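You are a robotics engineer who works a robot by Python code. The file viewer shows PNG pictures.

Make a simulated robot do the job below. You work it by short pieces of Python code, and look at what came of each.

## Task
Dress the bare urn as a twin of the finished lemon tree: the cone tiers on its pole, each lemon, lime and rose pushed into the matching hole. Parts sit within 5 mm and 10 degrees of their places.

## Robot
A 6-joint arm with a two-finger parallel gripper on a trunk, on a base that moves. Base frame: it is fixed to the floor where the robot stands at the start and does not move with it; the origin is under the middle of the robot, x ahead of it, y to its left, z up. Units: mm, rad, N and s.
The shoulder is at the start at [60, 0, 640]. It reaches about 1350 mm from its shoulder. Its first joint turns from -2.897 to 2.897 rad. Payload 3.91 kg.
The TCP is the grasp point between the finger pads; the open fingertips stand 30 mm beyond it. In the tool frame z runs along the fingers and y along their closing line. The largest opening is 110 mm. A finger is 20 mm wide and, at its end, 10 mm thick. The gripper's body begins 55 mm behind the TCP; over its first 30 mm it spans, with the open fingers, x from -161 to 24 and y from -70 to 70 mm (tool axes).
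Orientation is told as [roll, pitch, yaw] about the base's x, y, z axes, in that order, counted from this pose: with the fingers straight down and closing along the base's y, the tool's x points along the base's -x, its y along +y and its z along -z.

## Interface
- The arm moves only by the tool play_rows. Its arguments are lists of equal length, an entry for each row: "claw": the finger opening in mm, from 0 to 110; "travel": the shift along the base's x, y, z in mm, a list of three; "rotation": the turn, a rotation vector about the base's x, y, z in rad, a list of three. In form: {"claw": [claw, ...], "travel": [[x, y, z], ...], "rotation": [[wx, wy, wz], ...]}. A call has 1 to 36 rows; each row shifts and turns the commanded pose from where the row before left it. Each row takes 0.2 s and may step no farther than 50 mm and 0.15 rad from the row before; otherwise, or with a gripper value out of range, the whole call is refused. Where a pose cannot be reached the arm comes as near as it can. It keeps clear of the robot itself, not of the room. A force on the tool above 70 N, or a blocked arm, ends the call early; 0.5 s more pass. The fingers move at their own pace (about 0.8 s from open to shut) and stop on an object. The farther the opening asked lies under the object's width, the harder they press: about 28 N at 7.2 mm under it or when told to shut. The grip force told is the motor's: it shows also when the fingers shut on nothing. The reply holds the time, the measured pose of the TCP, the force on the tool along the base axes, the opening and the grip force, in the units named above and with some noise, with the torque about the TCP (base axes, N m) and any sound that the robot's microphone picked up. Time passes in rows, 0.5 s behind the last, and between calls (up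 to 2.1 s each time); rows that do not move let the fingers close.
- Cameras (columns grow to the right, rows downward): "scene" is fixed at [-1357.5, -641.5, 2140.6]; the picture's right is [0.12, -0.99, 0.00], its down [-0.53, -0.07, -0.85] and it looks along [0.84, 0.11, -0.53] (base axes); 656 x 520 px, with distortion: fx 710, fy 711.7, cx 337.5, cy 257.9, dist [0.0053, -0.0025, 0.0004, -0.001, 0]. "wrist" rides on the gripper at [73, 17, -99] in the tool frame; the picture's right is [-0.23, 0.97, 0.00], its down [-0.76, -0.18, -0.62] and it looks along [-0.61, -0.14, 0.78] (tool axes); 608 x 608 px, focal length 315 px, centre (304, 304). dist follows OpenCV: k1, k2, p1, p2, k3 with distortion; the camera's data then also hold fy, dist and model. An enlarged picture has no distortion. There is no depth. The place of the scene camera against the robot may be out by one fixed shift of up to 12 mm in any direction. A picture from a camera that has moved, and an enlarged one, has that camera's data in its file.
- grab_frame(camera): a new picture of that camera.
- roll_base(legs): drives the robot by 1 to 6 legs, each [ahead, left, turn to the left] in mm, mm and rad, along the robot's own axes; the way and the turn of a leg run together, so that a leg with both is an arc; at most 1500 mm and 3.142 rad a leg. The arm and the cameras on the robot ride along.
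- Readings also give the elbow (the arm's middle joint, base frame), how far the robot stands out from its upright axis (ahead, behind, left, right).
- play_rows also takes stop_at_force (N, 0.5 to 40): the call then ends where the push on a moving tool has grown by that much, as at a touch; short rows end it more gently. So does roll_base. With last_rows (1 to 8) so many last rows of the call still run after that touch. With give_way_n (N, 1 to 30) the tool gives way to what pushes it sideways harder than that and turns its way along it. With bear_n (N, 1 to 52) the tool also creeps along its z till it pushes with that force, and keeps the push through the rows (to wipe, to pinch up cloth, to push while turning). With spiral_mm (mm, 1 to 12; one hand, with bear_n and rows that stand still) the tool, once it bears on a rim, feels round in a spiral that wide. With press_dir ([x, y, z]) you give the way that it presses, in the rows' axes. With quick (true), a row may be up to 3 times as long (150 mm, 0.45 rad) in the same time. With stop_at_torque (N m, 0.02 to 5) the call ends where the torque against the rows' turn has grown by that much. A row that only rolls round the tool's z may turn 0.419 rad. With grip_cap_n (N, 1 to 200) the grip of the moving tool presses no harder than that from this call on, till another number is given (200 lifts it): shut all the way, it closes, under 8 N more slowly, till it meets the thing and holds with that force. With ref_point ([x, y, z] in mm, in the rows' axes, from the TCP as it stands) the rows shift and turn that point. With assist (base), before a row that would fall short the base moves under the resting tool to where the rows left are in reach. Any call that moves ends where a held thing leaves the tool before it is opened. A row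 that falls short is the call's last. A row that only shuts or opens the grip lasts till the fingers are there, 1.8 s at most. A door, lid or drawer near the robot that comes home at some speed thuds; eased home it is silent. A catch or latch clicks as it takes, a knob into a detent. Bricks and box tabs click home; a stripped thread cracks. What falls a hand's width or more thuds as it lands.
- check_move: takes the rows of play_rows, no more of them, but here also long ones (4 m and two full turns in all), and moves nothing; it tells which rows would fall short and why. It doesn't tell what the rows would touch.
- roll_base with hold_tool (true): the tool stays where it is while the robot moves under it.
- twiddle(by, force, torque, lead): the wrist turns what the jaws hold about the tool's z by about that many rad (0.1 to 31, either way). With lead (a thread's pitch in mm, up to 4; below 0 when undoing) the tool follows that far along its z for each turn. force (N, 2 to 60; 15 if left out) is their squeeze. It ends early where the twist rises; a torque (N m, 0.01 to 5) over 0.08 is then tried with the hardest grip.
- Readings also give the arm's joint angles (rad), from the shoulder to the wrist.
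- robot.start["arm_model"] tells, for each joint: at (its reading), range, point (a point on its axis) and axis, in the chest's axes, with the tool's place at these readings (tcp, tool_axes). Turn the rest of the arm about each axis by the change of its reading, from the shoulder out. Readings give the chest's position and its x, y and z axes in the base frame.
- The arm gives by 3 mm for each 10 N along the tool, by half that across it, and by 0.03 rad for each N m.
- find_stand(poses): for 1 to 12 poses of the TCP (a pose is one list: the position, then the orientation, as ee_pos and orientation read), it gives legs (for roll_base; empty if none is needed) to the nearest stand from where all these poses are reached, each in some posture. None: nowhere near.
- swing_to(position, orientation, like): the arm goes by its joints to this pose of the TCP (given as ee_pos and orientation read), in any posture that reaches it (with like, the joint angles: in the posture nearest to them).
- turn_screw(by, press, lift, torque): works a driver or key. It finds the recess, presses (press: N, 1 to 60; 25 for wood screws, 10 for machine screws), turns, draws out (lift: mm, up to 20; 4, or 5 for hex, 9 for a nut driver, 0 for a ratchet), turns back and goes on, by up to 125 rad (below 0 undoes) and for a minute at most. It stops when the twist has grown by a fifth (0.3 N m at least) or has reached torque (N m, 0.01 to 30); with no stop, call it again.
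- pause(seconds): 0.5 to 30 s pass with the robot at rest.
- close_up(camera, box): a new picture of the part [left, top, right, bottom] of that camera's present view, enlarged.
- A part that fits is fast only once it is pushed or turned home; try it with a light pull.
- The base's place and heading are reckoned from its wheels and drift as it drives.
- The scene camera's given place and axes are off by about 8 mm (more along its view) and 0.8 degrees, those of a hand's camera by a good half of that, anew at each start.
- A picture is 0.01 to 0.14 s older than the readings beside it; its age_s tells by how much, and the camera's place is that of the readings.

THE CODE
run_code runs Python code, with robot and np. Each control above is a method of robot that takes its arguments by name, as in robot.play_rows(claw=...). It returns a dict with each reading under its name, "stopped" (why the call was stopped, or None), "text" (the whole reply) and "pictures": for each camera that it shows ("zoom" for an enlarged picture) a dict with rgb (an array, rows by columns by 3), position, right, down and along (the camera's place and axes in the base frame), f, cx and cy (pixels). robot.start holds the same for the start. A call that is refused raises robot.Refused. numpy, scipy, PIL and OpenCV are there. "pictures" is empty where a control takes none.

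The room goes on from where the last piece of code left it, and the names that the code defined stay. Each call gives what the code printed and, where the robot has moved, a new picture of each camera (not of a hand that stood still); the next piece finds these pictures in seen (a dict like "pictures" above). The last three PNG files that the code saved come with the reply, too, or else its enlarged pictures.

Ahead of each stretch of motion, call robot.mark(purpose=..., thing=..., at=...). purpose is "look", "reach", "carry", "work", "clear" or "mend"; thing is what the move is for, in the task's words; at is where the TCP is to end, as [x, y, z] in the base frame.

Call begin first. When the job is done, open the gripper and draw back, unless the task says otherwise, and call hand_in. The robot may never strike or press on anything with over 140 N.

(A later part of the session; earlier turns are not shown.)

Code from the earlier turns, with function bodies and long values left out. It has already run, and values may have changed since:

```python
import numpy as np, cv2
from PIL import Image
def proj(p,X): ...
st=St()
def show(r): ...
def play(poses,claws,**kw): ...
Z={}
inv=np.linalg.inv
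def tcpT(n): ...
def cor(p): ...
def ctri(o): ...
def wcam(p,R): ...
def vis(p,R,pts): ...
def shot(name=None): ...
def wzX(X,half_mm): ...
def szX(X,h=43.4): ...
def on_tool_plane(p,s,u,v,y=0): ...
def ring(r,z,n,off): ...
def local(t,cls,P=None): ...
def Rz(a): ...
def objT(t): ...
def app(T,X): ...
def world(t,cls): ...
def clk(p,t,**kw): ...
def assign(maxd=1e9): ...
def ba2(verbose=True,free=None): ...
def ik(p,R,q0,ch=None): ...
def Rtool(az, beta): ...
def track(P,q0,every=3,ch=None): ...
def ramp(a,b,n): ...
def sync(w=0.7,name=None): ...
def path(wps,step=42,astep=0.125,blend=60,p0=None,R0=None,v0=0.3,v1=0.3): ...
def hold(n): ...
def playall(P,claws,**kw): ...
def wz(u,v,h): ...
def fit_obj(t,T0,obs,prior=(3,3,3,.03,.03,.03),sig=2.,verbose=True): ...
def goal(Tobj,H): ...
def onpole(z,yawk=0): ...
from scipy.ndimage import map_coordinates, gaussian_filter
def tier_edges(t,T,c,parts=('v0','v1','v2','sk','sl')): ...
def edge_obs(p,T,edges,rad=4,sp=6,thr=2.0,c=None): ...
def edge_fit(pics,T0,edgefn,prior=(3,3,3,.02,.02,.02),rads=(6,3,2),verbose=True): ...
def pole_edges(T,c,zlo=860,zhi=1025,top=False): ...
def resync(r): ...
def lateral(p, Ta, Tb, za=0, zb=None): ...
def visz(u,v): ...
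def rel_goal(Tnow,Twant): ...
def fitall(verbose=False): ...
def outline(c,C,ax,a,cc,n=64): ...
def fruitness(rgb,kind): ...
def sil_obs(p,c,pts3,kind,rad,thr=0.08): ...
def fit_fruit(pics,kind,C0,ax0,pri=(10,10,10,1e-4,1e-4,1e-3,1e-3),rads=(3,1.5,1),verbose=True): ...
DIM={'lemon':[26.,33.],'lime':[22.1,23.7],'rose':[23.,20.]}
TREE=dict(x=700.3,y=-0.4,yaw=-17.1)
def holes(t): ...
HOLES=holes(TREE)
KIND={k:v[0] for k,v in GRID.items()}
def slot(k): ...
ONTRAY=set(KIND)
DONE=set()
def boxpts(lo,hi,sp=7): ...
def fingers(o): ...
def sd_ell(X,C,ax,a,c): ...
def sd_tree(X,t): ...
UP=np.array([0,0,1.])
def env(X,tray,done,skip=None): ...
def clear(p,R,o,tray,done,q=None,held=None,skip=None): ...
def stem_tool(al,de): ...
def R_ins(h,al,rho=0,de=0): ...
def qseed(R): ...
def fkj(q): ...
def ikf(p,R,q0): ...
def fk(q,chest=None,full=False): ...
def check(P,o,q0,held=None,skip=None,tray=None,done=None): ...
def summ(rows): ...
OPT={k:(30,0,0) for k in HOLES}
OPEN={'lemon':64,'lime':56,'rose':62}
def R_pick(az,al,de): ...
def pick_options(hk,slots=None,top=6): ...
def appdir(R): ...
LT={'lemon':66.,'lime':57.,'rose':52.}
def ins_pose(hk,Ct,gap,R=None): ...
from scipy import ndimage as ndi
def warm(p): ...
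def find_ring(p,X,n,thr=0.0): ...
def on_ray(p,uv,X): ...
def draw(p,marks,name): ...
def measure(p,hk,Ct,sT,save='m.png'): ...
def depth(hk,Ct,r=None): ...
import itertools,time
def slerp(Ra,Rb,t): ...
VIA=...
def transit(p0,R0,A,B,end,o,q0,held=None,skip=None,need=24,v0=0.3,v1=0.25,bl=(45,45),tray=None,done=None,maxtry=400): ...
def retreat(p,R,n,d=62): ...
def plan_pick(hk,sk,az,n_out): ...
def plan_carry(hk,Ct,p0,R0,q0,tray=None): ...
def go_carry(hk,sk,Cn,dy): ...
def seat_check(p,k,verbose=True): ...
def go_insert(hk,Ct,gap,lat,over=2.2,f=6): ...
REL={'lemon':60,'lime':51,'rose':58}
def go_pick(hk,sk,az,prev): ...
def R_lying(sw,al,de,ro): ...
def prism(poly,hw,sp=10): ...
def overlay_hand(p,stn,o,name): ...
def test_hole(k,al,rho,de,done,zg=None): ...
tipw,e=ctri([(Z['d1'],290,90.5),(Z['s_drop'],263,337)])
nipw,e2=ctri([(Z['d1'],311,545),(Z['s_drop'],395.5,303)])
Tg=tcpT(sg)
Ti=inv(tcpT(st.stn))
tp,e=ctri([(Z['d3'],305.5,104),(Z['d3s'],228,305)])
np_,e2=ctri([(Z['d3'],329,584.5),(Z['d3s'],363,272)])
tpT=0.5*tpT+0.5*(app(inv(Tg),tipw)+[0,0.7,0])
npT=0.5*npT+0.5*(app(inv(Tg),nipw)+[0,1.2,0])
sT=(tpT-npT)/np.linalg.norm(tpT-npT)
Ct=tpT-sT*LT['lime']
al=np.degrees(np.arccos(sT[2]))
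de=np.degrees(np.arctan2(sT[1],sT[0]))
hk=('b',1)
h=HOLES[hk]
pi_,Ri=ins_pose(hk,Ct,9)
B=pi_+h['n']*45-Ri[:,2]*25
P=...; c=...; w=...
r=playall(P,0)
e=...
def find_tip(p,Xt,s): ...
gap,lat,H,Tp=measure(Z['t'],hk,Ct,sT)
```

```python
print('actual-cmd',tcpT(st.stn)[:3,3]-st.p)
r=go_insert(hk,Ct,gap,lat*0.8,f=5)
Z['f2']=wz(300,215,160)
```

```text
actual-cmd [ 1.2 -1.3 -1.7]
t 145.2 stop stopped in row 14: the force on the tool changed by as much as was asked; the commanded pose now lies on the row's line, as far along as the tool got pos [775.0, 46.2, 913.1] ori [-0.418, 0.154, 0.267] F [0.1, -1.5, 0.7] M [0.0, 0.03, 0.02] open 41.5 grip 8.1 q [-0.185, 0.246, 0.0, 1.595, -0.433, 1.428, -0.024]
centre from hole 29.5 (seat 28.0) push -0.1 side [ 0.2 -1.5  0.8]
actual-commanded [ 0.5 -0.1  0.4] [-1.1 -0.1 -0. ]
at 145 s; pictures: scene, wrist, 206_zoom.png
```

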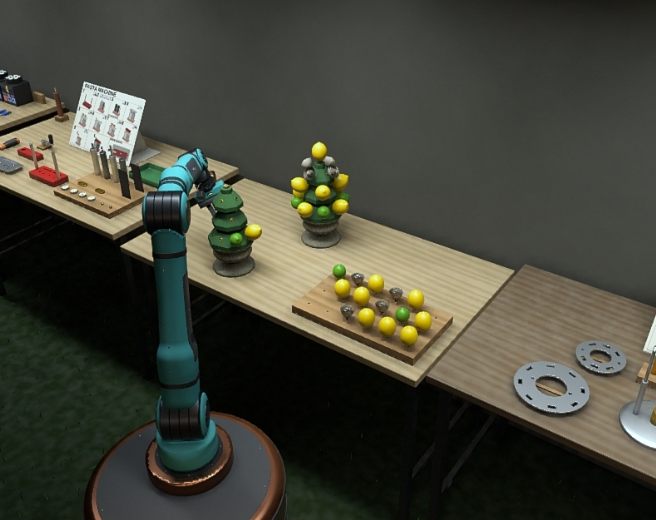

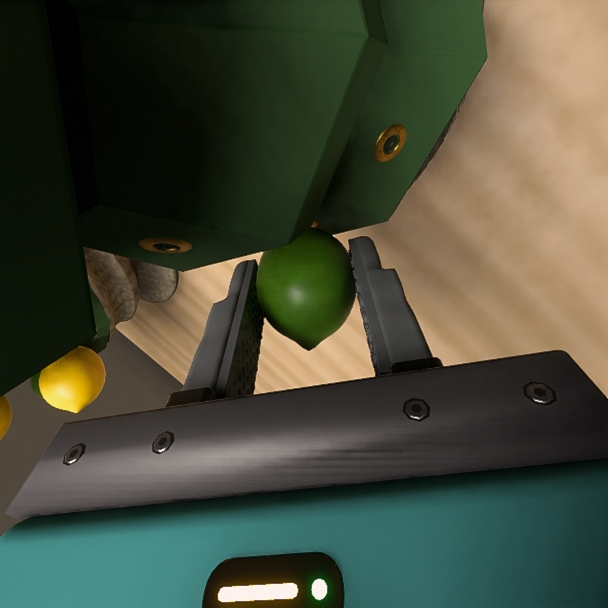

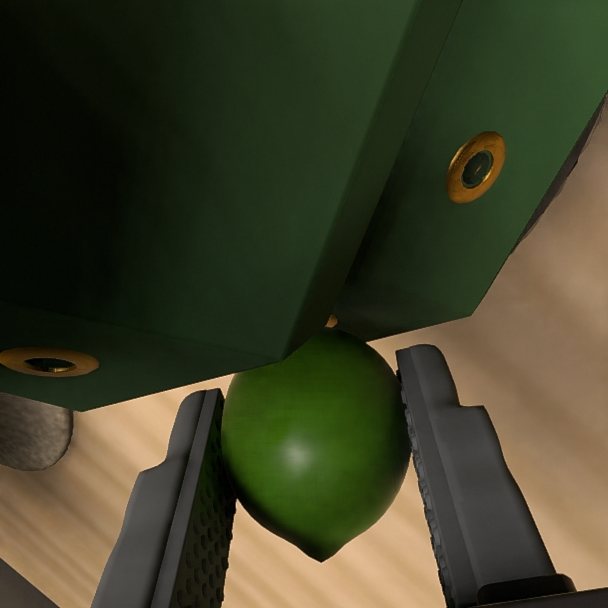

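```python
DONE.add(hk);prev=hk;ZG=16.
for o in [(30,-2,-31),(30,0,-35),(30,-8,-33),(27,-8,-33),(30,-15,-30),(25,-20,-30),(30,-20,-25)]: print('b7',o,test_hole(('b',7),*o,DONE))
D=DONE|{('b',7)}
for k in [('b',0),('b',2),('b',3),('b',4)]:
    print(k,OPT[k],test_hole(k,*OPT[k],D));D=D|{k}
for o in [(33,0,-22),(33,0,-26),(33,-8,-20),(36,-8,-20)]: print('m7',o,test_hole(('m',7),*o,D))
```

```text
b7 (30, -2, -31) ([(2, 'fruit'), (18, 'model'), (48, 'tree')], 0.29, [0.25, 0.31, 1.43, 0.31, 1.72, 1.4])
b7 (30, 0, -35) ([(2, 'fruit'), (21, 'tree'), (48, 'tree')], 0.3, [0.26, 0.3, 1.43, 0.32, 1.71, 1.43])
b7 (30, -8, -33) ([(2, 'fruit'), (16, 'tree'), (45, 'model')], 0.24, [0.24, 0.33, 1.4, 0.28, 1.76, 1.53])
b7 (27, -8, -33) ([(2, 'fruit'), (20, 'tree'), (35, 'model')], 0.21, [0.25, 0.34, 1.39, 0.32, 1.79, 1.52])
b7 (30, -15, -30) ([(0, 'tree'), (13, 'tree'), (41, 'model')], 0.19, [0.23, 0.35, 1.37, 0.25, 1.82, 1.59])
b7 (25, -20, -30) ([(-2, 'tree'), (18, 'tree'), (20, 'model')], 0.12, [0.25, 0.38, 1.35, 0.31, 1.89, 1.66])
b7 (30, -20, -25) ([(1, 'fruit'), (14, 'tree'), (37, 'model')], 0.15, [0.22, 0.37, 1.35, 0.23, 1.86, 1.58])
('b', 0) (31, 0, 0) ([(4, 'fruit'), (22, 'tree'), (32, 'tree')], 0.11, [0.08, 0.46, 1.19, 0.1, 1.9, 0.23])
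('b', 2) (30, 0, 0) ([(4, 'fruit'), (24, 'tree'), (55, 'tree')], 0.36, [-0.29, 0.25, 1.5, -0.36, 1.64, -0.96])
('b', 3) (30, 0, 0) ([(3, 'fruit'), (17, 'tree'), (48, 'tree')], 0.66, [-0.34, -0.03, 1.84, -0.45, 1.29, -1.6])
('b', 4) (30, 0, 0) ([(4, 'fruit'), (24, 'tree'), (55, 'tree')], 0.38, [-0.15, -0.27, 2.05, -0.22, 0.97, -2.6])
m7 (33, 0, -22) ([(8, 'tree'), (36, 'model'), (68, 'tree')], 0.22, [0.23, 0.27, 1.34, 0.29, 1.79, 1.26])
m7 (33, 0, -26) ([(6, 'tree'), (42, 'model'), (68, 'tree')], 0.22, [0.23, 0.27, 1.34, 0.29, 1.79, 1.33])
m7 (33, -8, -20) ([(5, 'tree'), (41, 'model'), (69, 'tree')], 0.16, [0.22, 0.3, 1.3, 0.25, 1.85, 1.35])
m7 (36, -8, -20) ([(5, 'tree'), (39, 'tree'), (64, 'tree')], 0.18, [0.2, 0.29, 1.31, 0.21, 1.82, 1.35])
at 145 s; pictures: none, as the robot has not moved
```

```python
OPT['b',7]=(30,-1,-33);hk=('b',7);REL.update(lime=50,lemon=59)
for x in pick_options(hk,top=4): print(x)
sk=(2,0);Cn,Cm=go_pick(hk,sk,-70,prev)
Z['s']=szX([700,0,930],46)
```

```text
(np.float64(15.2), (2, 0), -62, {'fing': (7, 'tray'), 'body': (35, 'trayfruit'), 'arm': (83, 'trayfruit'), 'held': (999, ''), 'joint': 0.54, 'dq': 0.86, 'q6': 0.64, 'n': 2})
(np.float64(16.7), (2, 0), -72, {'fing': (7, 'tray'), 'body': (46, 'trayfruit'), 'arm': (91, 'trayfruit'), 'held': (999, ''), 'joint': 0.56, 'dq': 0.77, 'q6': 0.73, 'n': 2})
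(np.float64(16.7), (2, 0), -52, {'fing': (7, 'tray'), 'body': (27, 'trayfruit'), 'arm': (74, 'trayfruit'), 'held': (999, ''), 'joint': 0.53, 'dq': 0.93, 'q6': 0.57, 'n': 2})
(np.float64(18.2), (2, 0), -82, {'fing': (7, 'tray'), 'body': (58, 'trayfruit'), 'arm': (99, 'trayfruit'), 'held': (999, ''), 'joint': 0.59, 'dq': 0.67, 'q6': 0.83, 'n': 2})
to tray: margin 1.0 via [array([ 800., -200., 1100.])] {'fing': (2, 'fruit'), 'body': (23, 'tree'), 'arm': (42, 'tree'), 'held': (999, ''), 'joint': 0.46, 'dq': 0.11, 'q6': 0.71, 'n': 23}
t 151.5 stop None pos [615.0, -382.2, 817.3] ori [0.305, -0.434, -1.86] F [0.5, -1.0, 0.8] M [-0.02, -0.03, 0.01] open 56.3 grip 0.1 q [0.503, 0.075, 0.0, 2.012, -0.525, 0.71, 1.635]
slot in tool [-0.3  1.1 15.5]
lime [ 618.9 -388.   803. ] ax [0.0, -0.0, 1.0] a 22.44 c 23.78 n [23] med 0.47
seen in tool [ 1.2  0.9 15.4]
at 152 s; pictures: scene, wrist, 211_zoom.png, 212_zoom.png
```

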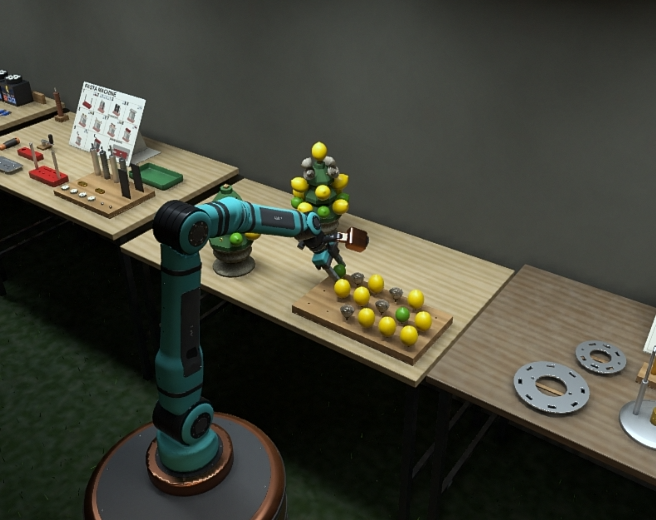

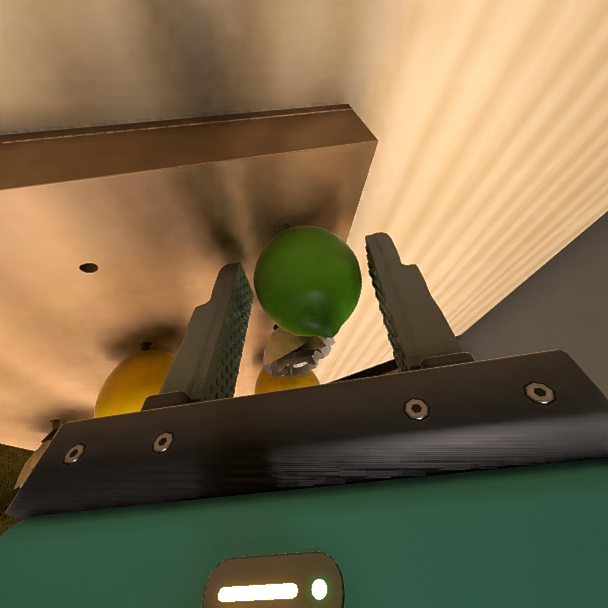

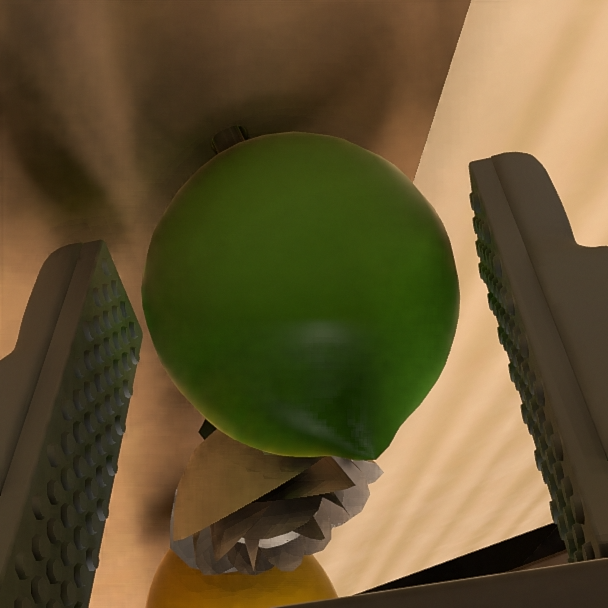

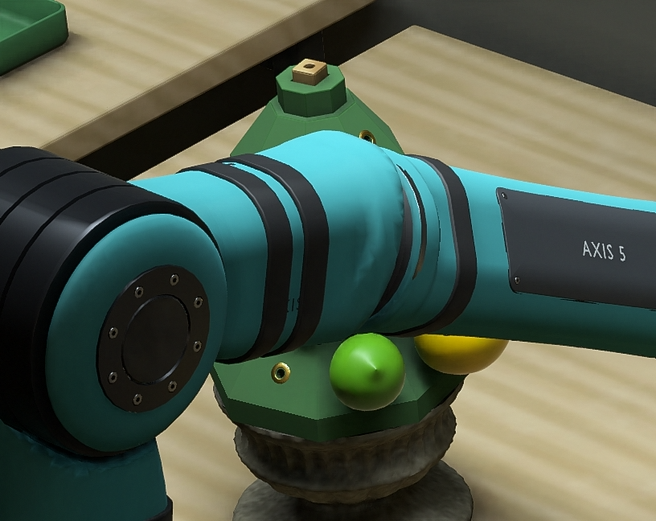

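```python
CAP={'lemon':14,'lime':10,'rose':8}
kind='lime';h=HOLES[hk]
robot.mark(purpose='carry',thing=kind,at=(h['p']+h['n']*30).tolist())
p0=st.p+st.R[:,1]*0.7
r=play([(p0,st.R)]*2,[st.claw,0],grip_cap_n=CAP[kind]);show(r)
P=[(p0+[0,0,d],st.R) for d in (2,6,12,20,30,42)]
r=play(P,[0]*len(P));show(r);shot();Z['f']=wz(290,240,120);Z['s']=szX(st.p)
```

```text
t 153.5 stop None pos [615.9, -380.6, 817.4] ori [0.305, -0.436, -1.86] F [0.9, 0.3, 1.0] M [-0.02, -0.03, -0.02] open 43.4 grip 8.3 q [0.501, 0.077, 0.0, 2.011, -0.529, 0.71, 1.639]
t 155.3 stop None pos [616.2, -382.0, 859.5] ori [0.304, -0.432, -1.86] F [0.1, 0.8, 0.0] M [0.04, 0.02, -0.02] open 43.3 grip 8.1 q [0.501, 0.051, 0.0, 1.958, -0.485, 0.78, 1.581]
at 155 s; pictures: scene, wrist, 217_zoom.png, 218_zoom.png
```

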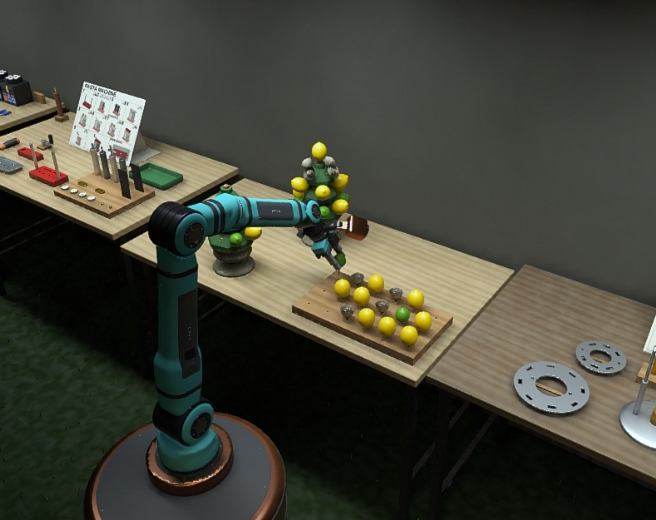

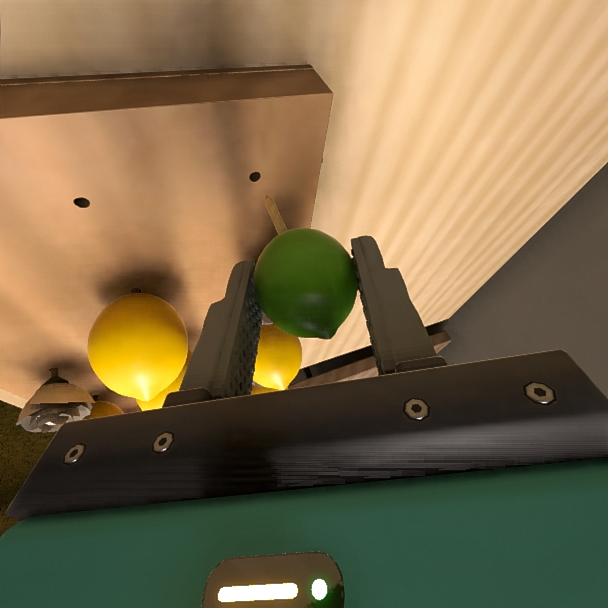

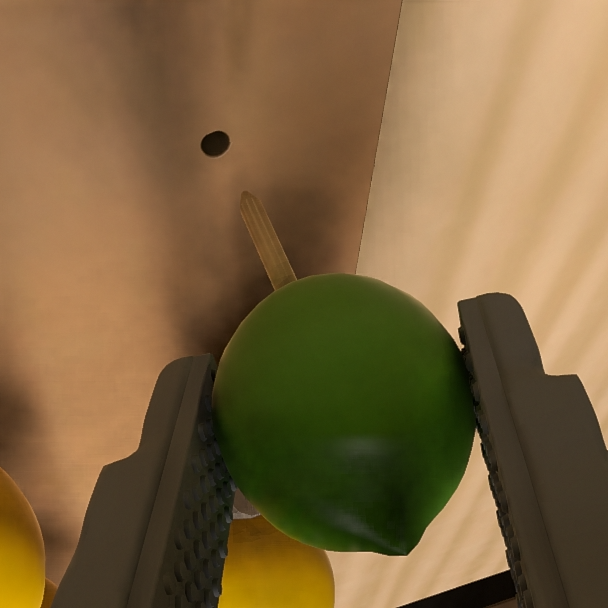

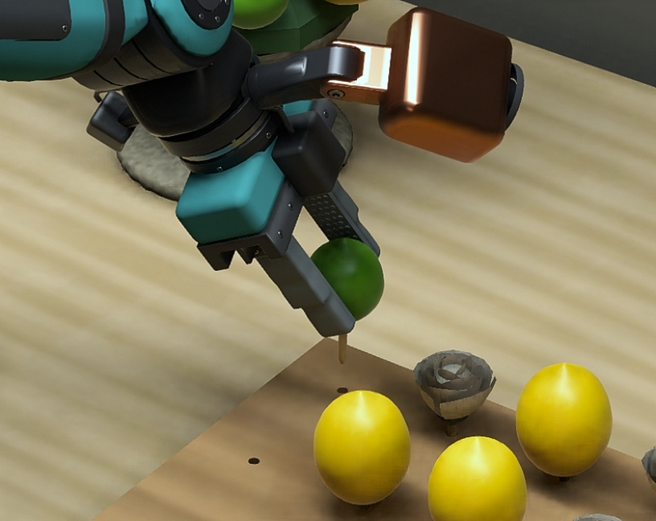

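```python
ONTRAY.discard(sk);Ti=inv(tcpT(st.stn));sT=stem_tool(OPT[hk][0],OPT[hk][2])
tp,e=ctri([(Z['f'],245.5,191),(Z['s'],342.5,364)]);np_,e2=ctri([(Z['f'],407,555),(Z['s'],346,238)]);tpT,npT=app(Ti,tp),app(Ti,np_)
Cnom=np.array([0.3,0.2,15.5]);print(tpT,e,npT,e2,'nominal tip',Cnom+sT*LT['lime'],'dir',np.round((tpT-npT)/np.linalg.norm(tpT-npT),3).tolist(),np.round(sT,3).tolist())
Ct=0.5*Cnom+0.5*(tpT-sT*LT['lime'])
pi_,Ri=ins_pose(hk,Ct,9);B=pi_+h['n']*18-Ri[:,2]*40
w,P,c=transit(st.p,st.R,(st.p+[0,0,85],st.R),(B,Ri),(pi_,Ri),44,st.last['joint angles'],held=(Ct,sT,'lime'),bl=(60,40),v0=0.3,need=22)
print(w,c,summ(check(P,44,st.last['joint angles'],held=(Ct,sT,'lime'))[0]));assert w>=0
r=playall(P,0);show(r);shot();assert not r['stopped']
Z['s']=szX(h['p']+[0,-80,40],60);Z['t']=wzX(h['p']+h['n']*8,20)
gap,lat,H,Tp=measure(Z['t'],hk,Ct,sT);print('actual-cmd',tcpT(st.stn)[:3,3]-st.p);Image.fromarray(Z['s']['rgb']).save('s.png')
```

```text
[ 24.3 -14.4  66.5] [0.5, 0.5] [-14.    7.5  -6.7] [0.9, 0.9] nominal tip [ 25.  -15.9  66.6] dir [0.448, -0.256, 0.857] [0.419, -0.272, 0.866]
13 [] {'fing': (24, 'fruit'), 'body': (23, 'model'), 'arm': (51, 'model'), 'held': (3, 'tree'), 'joint': 0.29, 'dq': 0.13, 'q6': 0.8, 'n': 13}
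t 158.3 stop None pos [758.7, -109.8, 937.7] ori [-0.257, 0.352, -1.717] F [-0.3, 0.1, -0.5] M [0.01, -0.02, 0.0] open 43.4 grip 7.7 q [0.246, 0.288, 0.0, 1.491, 0.314, 1.66, 1.407]
ring [273.7 239.8] 48 rad 6.49 hole shift [-0.   0.5  0.1] | tip [307.6 305.1] tip shift (tool) [-0.  -0.1 -0. ] | gap 9.5 lateral [0.3 0.3 0.2] axis err 0.1 deg
actual-cmd [0.5 0.5 0.7]
at 158 s; pictures: scene, wrist, m.png, s.png
```

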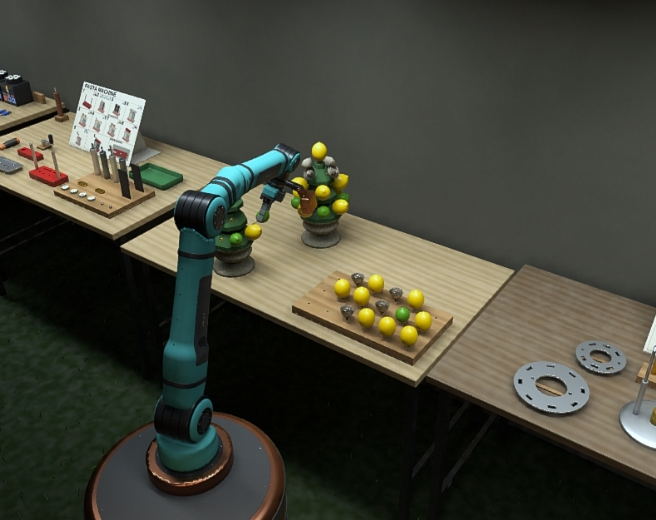

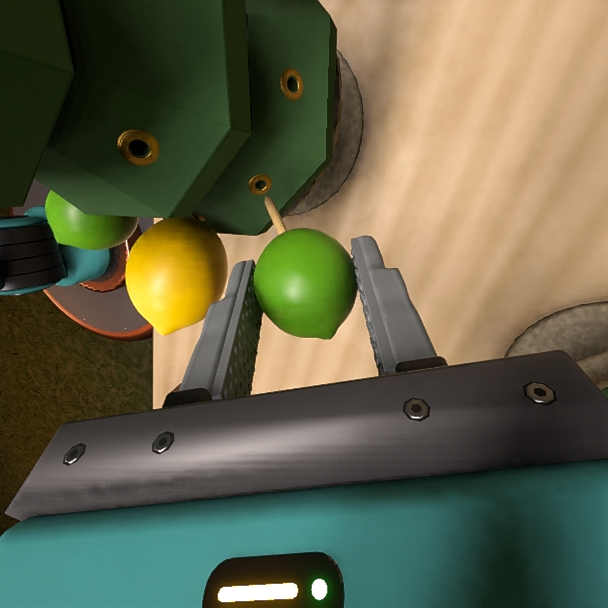

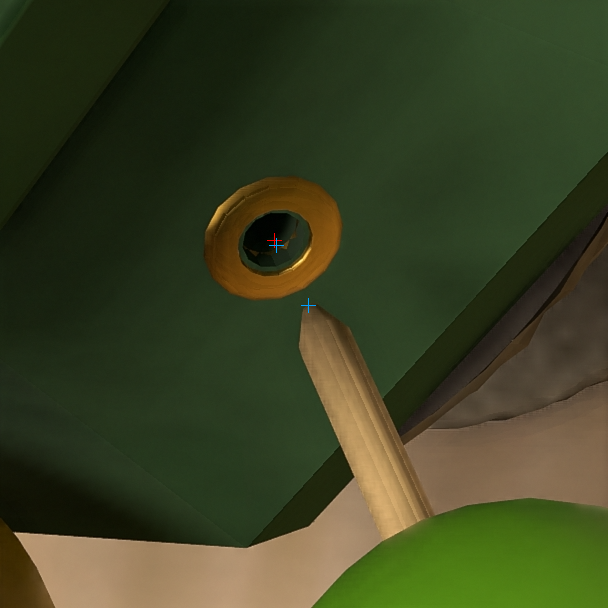

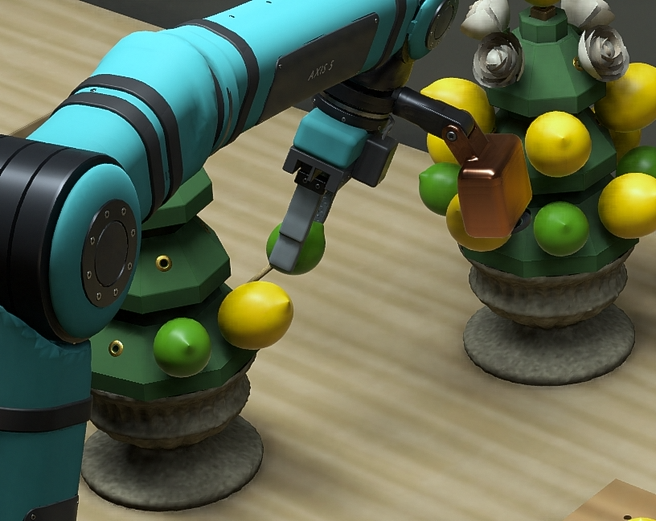

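```python
r=go_insert(hk,Ct,gap,lat,f=5)
DONE.add(hk);prev=hk;hk=('b',0)
for x in pick_options(hk,top=5): print(x)
```

```text
t 161.4 stop stopped in row 13: the force on the tool changed by as much as was asked; the commanded pose now lies on the row's line, as far along as the tool got pos [744.1, -81.6, 915.4] ori [-0.257, 0.352, -1.719] F [0.2, 0.6, 0.4] M [-0.04, 0.0, 0.01] open 43.3 grip 8.1 q [0.215, 0.258, 0.0, 1.573, 0.323, 1.6, 1.419]
centre from hole 29.4 (seat 28.0) push -0.1 side [0.2 0.5 0.5]
actual-commanded [-0.1 -0.1 -0.5] [2.1 1.2 0.1]
(np.float64(15.4), (1, 5), -17, {'fing': (9, 'trayfruit'), 'body': (22, 'trayfruit'), 'arm': (40, 'trayfruit'), 'held': (999, ''), 'joint': 0.73, 'dq': 1.62, 'q6': 0.86, 'n': 2})
(np.float64(15.5), (1, 2), 13, {'fing': (11, 'trayfruit'), 'body': (21, 'trayfruit'), 'arm': (45, 'trayfruit'), 'held': (999, ''), 'joint': 0.56, 'dq': 1.37, 'q6': 0.98, 'n': 2})
(np.float64(16.5), (2, 2), -27, {'fing': (8, 'trayfruit'), 'body': (23, 'trayfruit'), 'arm': (39, 'trayfruit'), 'held': (999, ''), 'joint': 0.59, 'dq': 1.15, 'q6': 0.59, 'n': 2})
(np.float64(16.9), (1, 5), -27, {'fing': (10, 'trayfruit'), 'body': (23, 'trayfruit'), 'arm': (39, 'trayfruit'), 'held': (999, ''), 'joint': 0.7, 'dq': 1.6, 'q6': 0.76, 'n': 2})
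(np.float64(17.0), (1, 2), 23, {'fing': (17, 'trayfruit'), 'body': (21, 'trayfruit'), 'arm': (46, 'trayfruit'), 'held': (999, ''), 'joint': 0.59, 'dq': 1.34, 'q6': 1.08, 'n': 2})
at 161 s; pictures: scene, wrist
```

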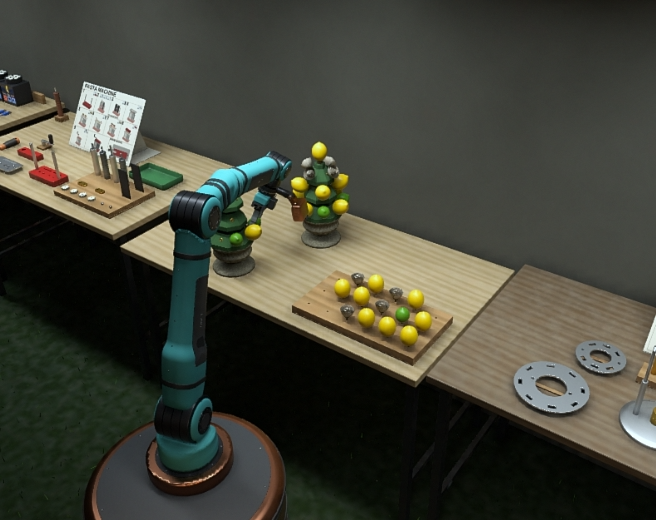

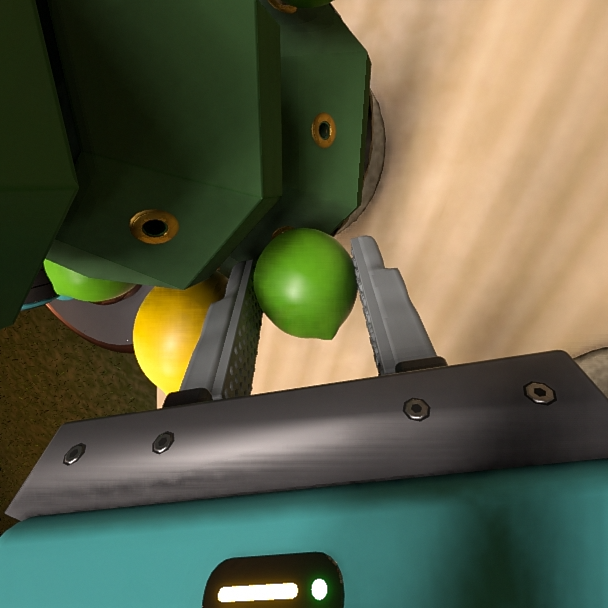

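```python
def yaw_of(R): return np.degrees(np.arctan2(-R[1,0],-R[0,0]))
def pick_options(hk,slots=None,top=5,span=80):
    h=HOLES[hk];al,rho,de=OPT[hk];out=[];y0=yaw_of(st.R);y1=yaw_of(R_ins(h,al,rho,de))
    for k in slots or [k for k in ONTRAY if KIND[k]==h['kind']]:
        for da in range(-span,span+1,10):
            az=h['az']+da
            if abs(az)>175: continue
            R=R_pick(az,al,de);p=slot(k)-R[:,2]*ZG;y=az+de
            q0=qseed(R);q0[0]=-np.arctan2(p[1],p[0]-60);q0[6]=np.clip(-np.radians(y)-q0[0],-2.9,2.9)
            rows,q=check([(p,R),(p+appdir(R)*30,R),(p+[0,0,130],R)],OPEN[h['kind']],q0,skip=k);s=summ(rows)
            cost=(abs(y-y0)+abs(y1-y))*0.05+max(abs(y-y0),abs(y1-y))*0.04+np.linalg.norm(slot(k)-h['p'])*0.02+3*max(0,9-s['fing'][0])+2*max(0,18-s['body'][0])+max(0,30-s['arm'][0])+200*max(0,0.15-s['joint'])+100*max(0,0.4-s['q6'])
            out.append((round(float(cost),1),k,round(az),{a:s[a] for a in('fing','body','arm','joint','q6')}))
    out.sort(key=lambda x:x[0]);return out[:top]
def go_carry(hk,sk,Cn,Cm):
    h=HOLES[hk];kind=h['kind'];al,rho,de=OPT[hk];sT=stem_tool(al,de)
    Cb=0.6*Cn+0.4*Cm;dy=float(0.4*Cn[1]+0.6*Cm[1]);dy=dy if abs(dy)>0.7 else 0.
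    Ct=np.array([Cb[0],0.2,Cb[2]]);p0=st.p+st.R[:,1]*dy;R0=st.R;q0=st.last['joint angles'];tray=ONTRAY-{sk}
    L=[(p0+[0,0,d],R0) for d in (2,7,15,26,41)];pi_,Ri=ins_pose(hk,Ct,9)
    B=pi_+h['n']*(18 if hk[1]==7 else 40)-Ri[:,2]*(40 if hk[1]==7 else 25)
    w,P,c=transit(L[-1][0],R0,(p0+[0,0,135],R0),(B,Ri),(pi_,Ri),2*DIM[kind][0],q0,held=(Ct,sT,kind),bl=(70,40),v0=0.5,tray=tray)
    print('to tree: margin',w,'via',c,summ(check(P,2*DIM[kind][0],q0,held=(Ct,sT,kind),tray=tray)[0]));assert w>=0
    robot.mark(purpose='carry',thing=kind,at=(pi_-h['n']*40).tolist())
    r=play([(p0,R0)]*(2 if dy else 1),[st.claw,0] if dy else [0],grip_cap_n=CAP[kind]);show(r);assert r['opening']>25 and r['finger_force']>3
    r=playall(L+P,0);show(r);ONTRAY.discard(sk);shot();assert not r['stopped']
    Z['t']=wzX(h['p']+h['n']*8,20);print('actual-cmd',tcpT(st.stn)[:3,3]-st.p)
    return Ct,sT,measure(Z['t'],hk,Ct,sT)
O=pick_options(hk)
for x in O: print(x)
```

```text
(15.6, (1, 1), -67, {'fing': (9, 'trayfruit'), 'body': (62, 'trayfruit'), 'arm': (97, 'trayfruit'), 'joint': 0.41, 'q6': 0.61})
(16.0, (1, 1), -77, {'fing': (15, 'trayfruit'), 'body': (71, 'trayfruit'), 'arm': (101, 'trayfruit'), 'joint': 0.43, 'q6': 0.7})
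(16.4, (1, 1), -87, {'fing': (17, 'trayfruit'), 'body': (77, 'trayfruit'), 'arm': (104, 'trayfruit'), 'joint': 0.46, 'q6': 0.8})
(16.8, (1, 1), -97, {'fing': (16, 'trayfruit'), 'body': (75, 'trayfruit'), 'arm': (107, 'trayfruit'), 'joint': 0.49, 'q6': 0.9})
(18.7, (0, 3), -67, {'fing': (9, 'trayfruit'), 'body': (39, 'trayfruit'), 'arm': (76, 'trayfruit'), 'joint': 0.36, 'q6': 0.52})
at 161 s; pictures: none, as the robot has not moved
```

```python
sk=(1,1);Cn,Cm=go_pick(hk,sk,-75,prev)
assert abs(Cm[1])<2.5 and abs(Cm[0])<4 and abs(Cm[2]-ZG)<4
Ct,sT,(gap,lat,H,Tp)=go_carry(hk,sk,Cn,Cm)
```

```text
to tray: margin -1.0 via [] {'fing': (1, 'fruit'), 'body': (29, 'tree'), 'arm': (57, 'trayfruit'), 'held': (999, ''), 'joint': 0.31, 'dq': 0.13, 'q6': 0.68, 'n': 15}
Traceback (most recent call last):
  File "code81", line 2, in <module>
    sk=(1,1);Cn,Cm=go_pick(hk,sk,-75,prev)
                   ~~~~~~~^^^^^^^^^^^^^^^^
  File "code62", line 9, in go_pick
    print('to tray: margin',w,'via',c,summ(check(P,cl,st.last['joint angles'])[0]));assert w>=0
                                                                                           ^^^^
AssertionError
at 161 s; pictures: none, as the robot has not moved
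```

```python
n=HOLES[prev]['n']
for k in (0,0.4,1,2,5):
    print(k,[(c[0][0],c[1][0]) for c in [clear(retreat(st.p,st.R,n*k,d),st.R,50,ONTRAY,DONE,skip=prev) for d in (0,8,16,25,35,50,75)]])
```

```text
0 [(3, 22), (4, 26), (5, 29), (7, 34), (11, 37), (20, 35), (40, 34)]
0.4 [(3, 22), (4, 27), (7, 30), (10, 36), (15, 34), (24, 30), (46, 28)]
1 [(3, 22), (5, 27), (7, 32), (11, 35), (17, 31), (28, 27), (48, 24)]
2 [(3, 22), (5, 28), (8, 33), (12, 34), (18, 29), (29, 25), (49, 22)]
5 [(3, 22), (5, 28), (8, 33), (13, 32), (19, 27), (29, 22), (49, 20)]
at 161 s; pictures: none, as the robot has not moved
```

```python
def go_pick(hk,sk,az,prev):
    kind=HOLES[hk]['kind'];pk=HOLES[prev]['kind'];al,rho,de=OPT[hk];Rg=R_pick(az,al,de);pg=slot(sk)-Rg[:,2]*ZG;o1=REL[pk]
    n=HOLES[prev]['n'];A=retreat(st.p,st.R,n*(0.4 if prev[1]==7 else 0.8),90)
    w,P,c=transit(st.p,st.R,(A,st.R),(pg+appdir(Rg)*105,Rg),(pg,Rg),min(o1,OPEN[kind]),st.last['joint angles'],v0=0.25,bl=(45,50),need=22)
    cl=[o1]*4+list(ramp(o1,OPEN[kind],2))+[OPEN[kind]]*(len(P)-6);rows=check(P,cl,st.last['joint angles'])[0]
    print('to tray: margin',w,'via',c,summ(rows),[r[0][0][0] for r in rows]);assert w>=0
    robot.mark(purpose='clear',thing=pk,at=P[3][0].tolist())
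    play(hold(1),[o1])
    robot.mark(purpose='reach',thing=kind,at=P[-1][0].tolist())
    r=playall(P,cl);show(r);shot();assert not r['stopped']
    Z['g']=wzX(slot(sk),45);T=tcpT(st.stn);Cn=app(inv(T),slot(sk));print('slot in tool',Cn)
    Cm=Cn
    if kind!='rose':
        try:
            C=fit_fruit([Z['g']],kind,slot(sk),UP,pri=(1.5,1.5,1.5,1e-4,1e-4,.3,.3))[0];Cm=app(inv(T),C);print('seen in tool',Cm)
        except Exception as e: print('no fit',e)
    return Cn,Cm
def fetch(hk,sk,az,prev):
    Cn,Cm=go_pick(hk,sk,az,prev);Image.fromarray(Z['g']['rgb']).save('g.png')
    assert abs(Cm[1])<2.8 and abs(Cm[0])<4 and abs(Cm[2]-ZG)<4
    return go_carry(hk,sk,Cn,Cm)
Ct,sT,(gap,lat,H,Tp)=fetch(hk,sk,-75,prev)
```

```text
to tray: margin -1.0 via [] {'fing': (1, 'fruit'), 'body': (28, 'tree'), 'arm': (56, 'tree'), 'held': (999, ''), 'joint': 0.29, 'dq': 0.13, 'q6': 0.68, 'n': 16} [1, 7, 36, 48, 56, 82, 101, 127, 130, 99, 77, 58, 31, 9, 6, 6]
Traceback (most recent call last):
  File "code83", line 23, in <module>
    Ct,sT,(gap,lat,H,Tp)=fetch(hk,sk,-75,prev)
                         ~~~~~^^^^^^^^^^^^^^^^
  File "code83", line 20, in fetch
    Cn,Cm=go_pick(hk,sk,az,prev);Image.fromarray(Z['g']['rgb']).save('g.png')
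          ~~~~~~~^^^^^^^^^^^^^^^
  File "code83", line 7, in go_pick
    print('to tray: margin',w,'via',c,summ(rows),[r[0][0][0] for r in rows]);assert w>=0
                                                                                    ^^^^
AssertionError
at 161 s; pictures: none, as the robot has not moved
```

```python
import inspect
_bt=np.broadcast_to
def transit(p0,R0,A,B,end,o,q0,held=None,skip=None,need=24,v0=0.3,v1=0.25,bl=(45,45),tray=None,done=None,maxtry=400):
    cands=[[]]+[[v] for v in VIA]
    cands+=[[a,b] for a in VIA for b in VIA if a[2]==b[2] and 60<np.linalg.norm(a-b)<330 and np.linalg.norm(a-A[0])<np.linalg.norm(b-A[0])]
    def L(c): X=np.array([A[0]]+c+[B[0]]);return np.linalg.norm(np.diff(X,axis=0),axis=1).sum()+15*len(c)
    cands=[c for c in cands if all(np.hypot(v[0]-TREE['x'],v[1]-TREE['y'])>150 or v[2]>1120 for v in c)]
    one=sorted([c for c in cands if len(c)<2],key=L);two=sorted([c for c in cands if len(c)==2],key=L)
    cands=sorted(one[:130]+two[:maxtry*3:3],key=L);best=None;t0=time.time()
    for c in cands:
        X=np.array([A[0]]+c+[B[0]]);s=np.r_[0,np.cumsum(np.linalg.norm(np.diff(X,axis=0),axis=1))];s/=s[-1]
        W=[(*A,bl[0])]+[(v,slerp(A[1],B[1],s[i+1]),130) for i,v in enumerate(c)]+[(*B,bl[1]),end]
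        P=path(W,p0=p0,R0=R0,v0=v0,v1=v1);q=np.array(q0,float);worst=99;os_=o(len(P)) if callable(o) else _bt(o,len(P))
        for i,(p,R) in enumerate(P):
            q2,m=ikf(p,R,q);dq=abs(q2-q).max();q=q2
            if m<0.03 or dq>0.42: worst=-99;break
            near=min(np.linalg.norm(p-p0),np.linalg.norm(p-end[0]));nd=np.interp(near,[45,130],[0,need])
            cl=clear(p,R,os_[i],ONTRAY if tray is None else tray,DONE if done is None else done,q,held,skip)
            worst=min(worst,cl[0][0]-nd,cl[1][0]-max(nd,10),cl[2][0]-max(nd,20),cl[3][0]-nd if near>45 else 99)
            if worst<0 and best is not None and worst<best[0]: break
        if best is None or worst>best[0]: best=(worst,P,c)
        if worst>=0 or time.time()-t0>60: break
    return best
def go_pick(hk,sk,az,prev):
    kind=HOLES[hk]['kind'];pk=HOLES[prev]['kind'];al,rho,de=OPT[hk];Rg=R_pick(az,al,de);pg=slot(sk)-Rg[:,2]*ZG;o1=REL[pk]
    n=HOLES[prev]['n'];A=retreat(st.p,st.R,n*(0.4 if prev[1]==7 else 0.8),85)
    of=lambda N:[o1]*4+list(ramp(o1,OPEN[kind],2))+[OPEN[kind]]*(N-6)
    w,P,c=transit(st.p,st.R,(A,st.R),(pg+appdir(Rg)*105,Rg),(pg,Rg),of,st.last['joint angles'],v0=0.22,v1=0.2,bl=(45,50),need=22)
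    cl=of(len(P));rows=check(P,cl,st.last['joint angles'])[0]
    print('to tray: margin',w,'via',c,summ(rows),[r[0][0][0] for r in rows]);assert w>=0
    robot.mark(purpose='clear',thing=pk,at=P[3][0].tolist())
    play(hold(1),[o1])
    robot.mark(purpose='reach',thing=kind,at=P[-1][0].tolist())
    r=playall(P,cl);show(r);shot();assert not r['stopped']
    Z['g']=wzX(slot(sk),45);T=tcpT(st.stn);Cn=app(inv(T),slot(sk));print('slot in tool',Cn)
    Cm=Cn
    if kind!='rose':
        try:
            C=fit_fruit([Z['g']],kind,slot(sk),UP,pri=(1.5,1.5,1.5,1e-4,1e-4,.3,.3))[0];Cm=app(inv(T),C);print('seen in tool',Cm)
        except Exception as e: print('no fit',e)
    return Cn,Cm
Ct,sT,(gap,lat,H,Tp)=fetch(hk,sk,-75,prev)
```

```text
to tray: margin 1.0 via [] {'fing': (1, 'fruit'), 'body': (27, 'tree'), 'arm': (55, 'tree'), 'held': (999, ''), 'joint': 0.29, 'dq': 0.13, 'q6': 0.68, 'n': 16} [1, 6, 34, 44, 54, 81, 101, 128, 126, 96, 75, 55, 28, 8, 6, 6]
t 165.6 stop None pos [504.2, -408.4, 824.0] ori [-0.006, -0.538, -1.304] F [-0.1, 0.3, 0.7] M [0.01, -0.02, 0.03] open 64.3 grip 0.0 q [0.635, -0.047, 0.0, 2.138, -0.534, 0.684, 1.026]
slot in tool [ 0.3  2.1 14.4]
lemon [ 507.5 -413.2  809.7] ax [-0.0, -0.0, 1.0] a 26.71 c 32.73 n [17] med 0.56
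seen in tool [ 2.8  1.7 14.4]
to tree: margin 1.8450472371571998 via [array([ 640., -200., 1100.])] {'fing': (34, 'fruit'), 'body': (22, 'model'), 'arm': (45, 'tree'), 'held': (3, 'tree'), 'joint': 0.08, 'dq': 0.1, 'q6': 0.79, 'n': 19}
t 166.8 stop None pos [506.0, -407.5, 824.1] ori [-0.005, -0.542, -1.304] F [0.9, 0.3, 0.4] M [0.01, -0.07, 0.0] open 50.2 grip 12.0 q [0.63, -0.045, 0.0, 2.138, -0.543, 0.684, 1.038]
t 172.1 stop None pos [824.2, -40.6, 939.3] ori [-0.001, 0.415, -0.3] F [-0.1, 0.2, -0.3] M [0.01, -0.02, 0.0] open 49.4 grip 12.8 q [0.075, 0.435, 0.0, 1.271, 0.091, 1.838, 0.23]
actual-cmd [-1.5 -0.3 -0.6]
ring [297.3 220.2] 48 rad 6.52 hole shift [-0.6  0.7  0.1] | tip [298.7 307.7] tip shift (tool) [-0.5  0.2 -0.1] | gap 8.5 lateral [ 0.2 -1.1 -0.7] axis err 0.2 deg
at 172 s; pictures: scene, wrist, g.png, m.png
```

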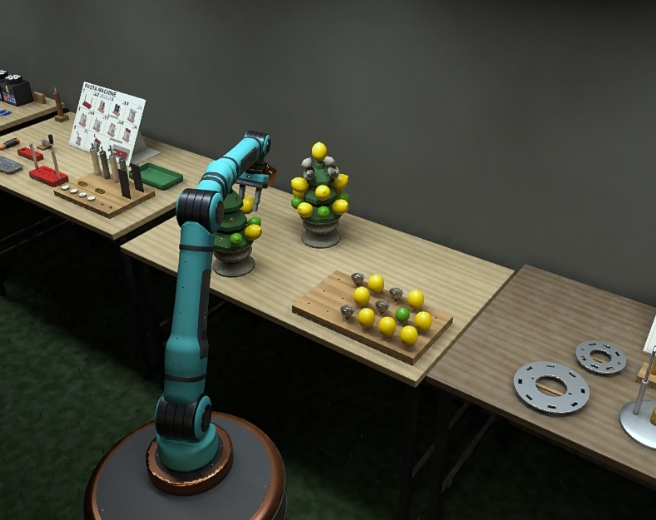

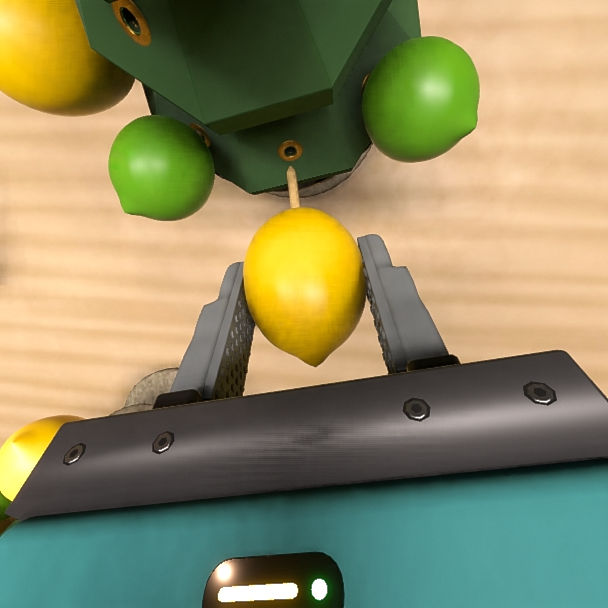

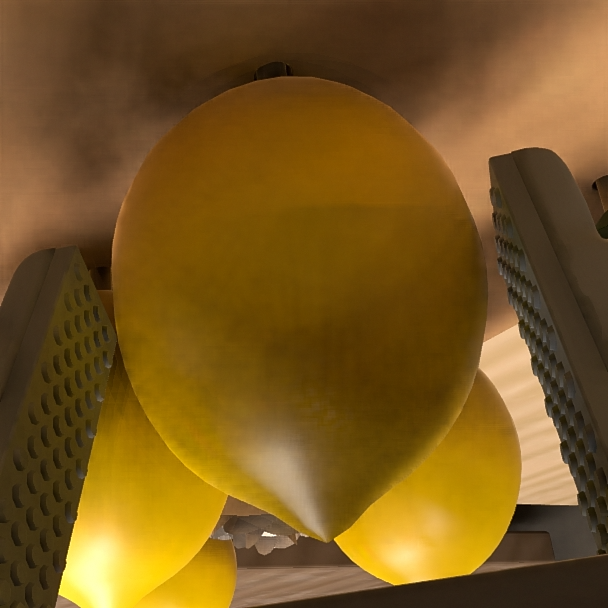

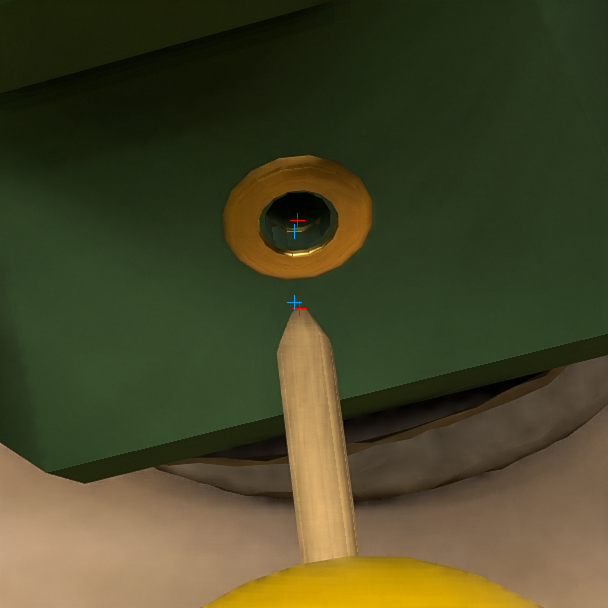

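```python
for k in [('b',7),('b',1)]:
    Z['c']=wzX(HOLES[k]['p']+HOLES[k]['n']*26,40);seat_check(Z['c'],k)
r=go_insert(hk,Ct,gap,lat,f=6)
DONE.add(hk);prev=hk;hk=('b',2)
for x in pick_options(hk,top=5): print(x)
```

```text
('b', 7) seat off: along 0.9 lateral [0.3 2.5 2.9]
('b', 1) seat off: along 1.0 lateral [-1.1 -1.6  2.4]
t 175.6 stop stopped in row 14: the force on the tool changed by as much as was asked; the commanded pose now lies on the row's line, as far along as the tool got pos [792.0, -28.6, 918.0] ori [-0.001, 0.417, -0.3] F [1.0, -0.5, -0.2] M [0.05, 0.03, -0.03] open 49.4 grip 12.8 q [0.066, 0.38, 0.0, 1.388, 0.096, 1.773, 0.234]
centre from hole 34.9 (seat 35.0) push 0.8 side [ 0.4 -0.3 -0.7]
actual-commanded [ 1.  -0.1 -0.1] [-0.4  0.2  0.8]
(18.5, (1, 2), 23, {'fing': (19, 'trayfruit'), 'body': (23, 'trayfruit'), 'arm': (48, 'trayfruit'), 'joint': 0.6, 'q6': 1.08})
(18.5, (1, 2), 33, {'fing': (15, 'trayfruit'), 'body': (25, 'trayfruit'), 'arm': (50, 'trayfruit'), 'joint': 0.64, 'q6': 1.17})
(18.9, (1, 2), 13, {'fing': (15, 'trayfruit'), 'body': (22, 'trayfruit'), 'arm': (47, 'trayfruit'), 'joint': 0.56, 'q6': 0.98})
(18.9, (1, 2), 43, {'fing': (14, 'trayfruit'), 'body': (23, 'trayfruit'), 'arm': (55, 'trayfruit'), 'joint': 0.55, 'q6': 1.25})
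(19.3, (1, 2), 3, {'fing': (9, 'trayfruit'), 'body': (28, 'trayfruit'), 'arm': (48, 'trayfruit'), 'joint': 0.53, 'q6': 0.88})
at 176 s; pictures: scene, wrist, 237_zoom.png, 238_zoom.png
```

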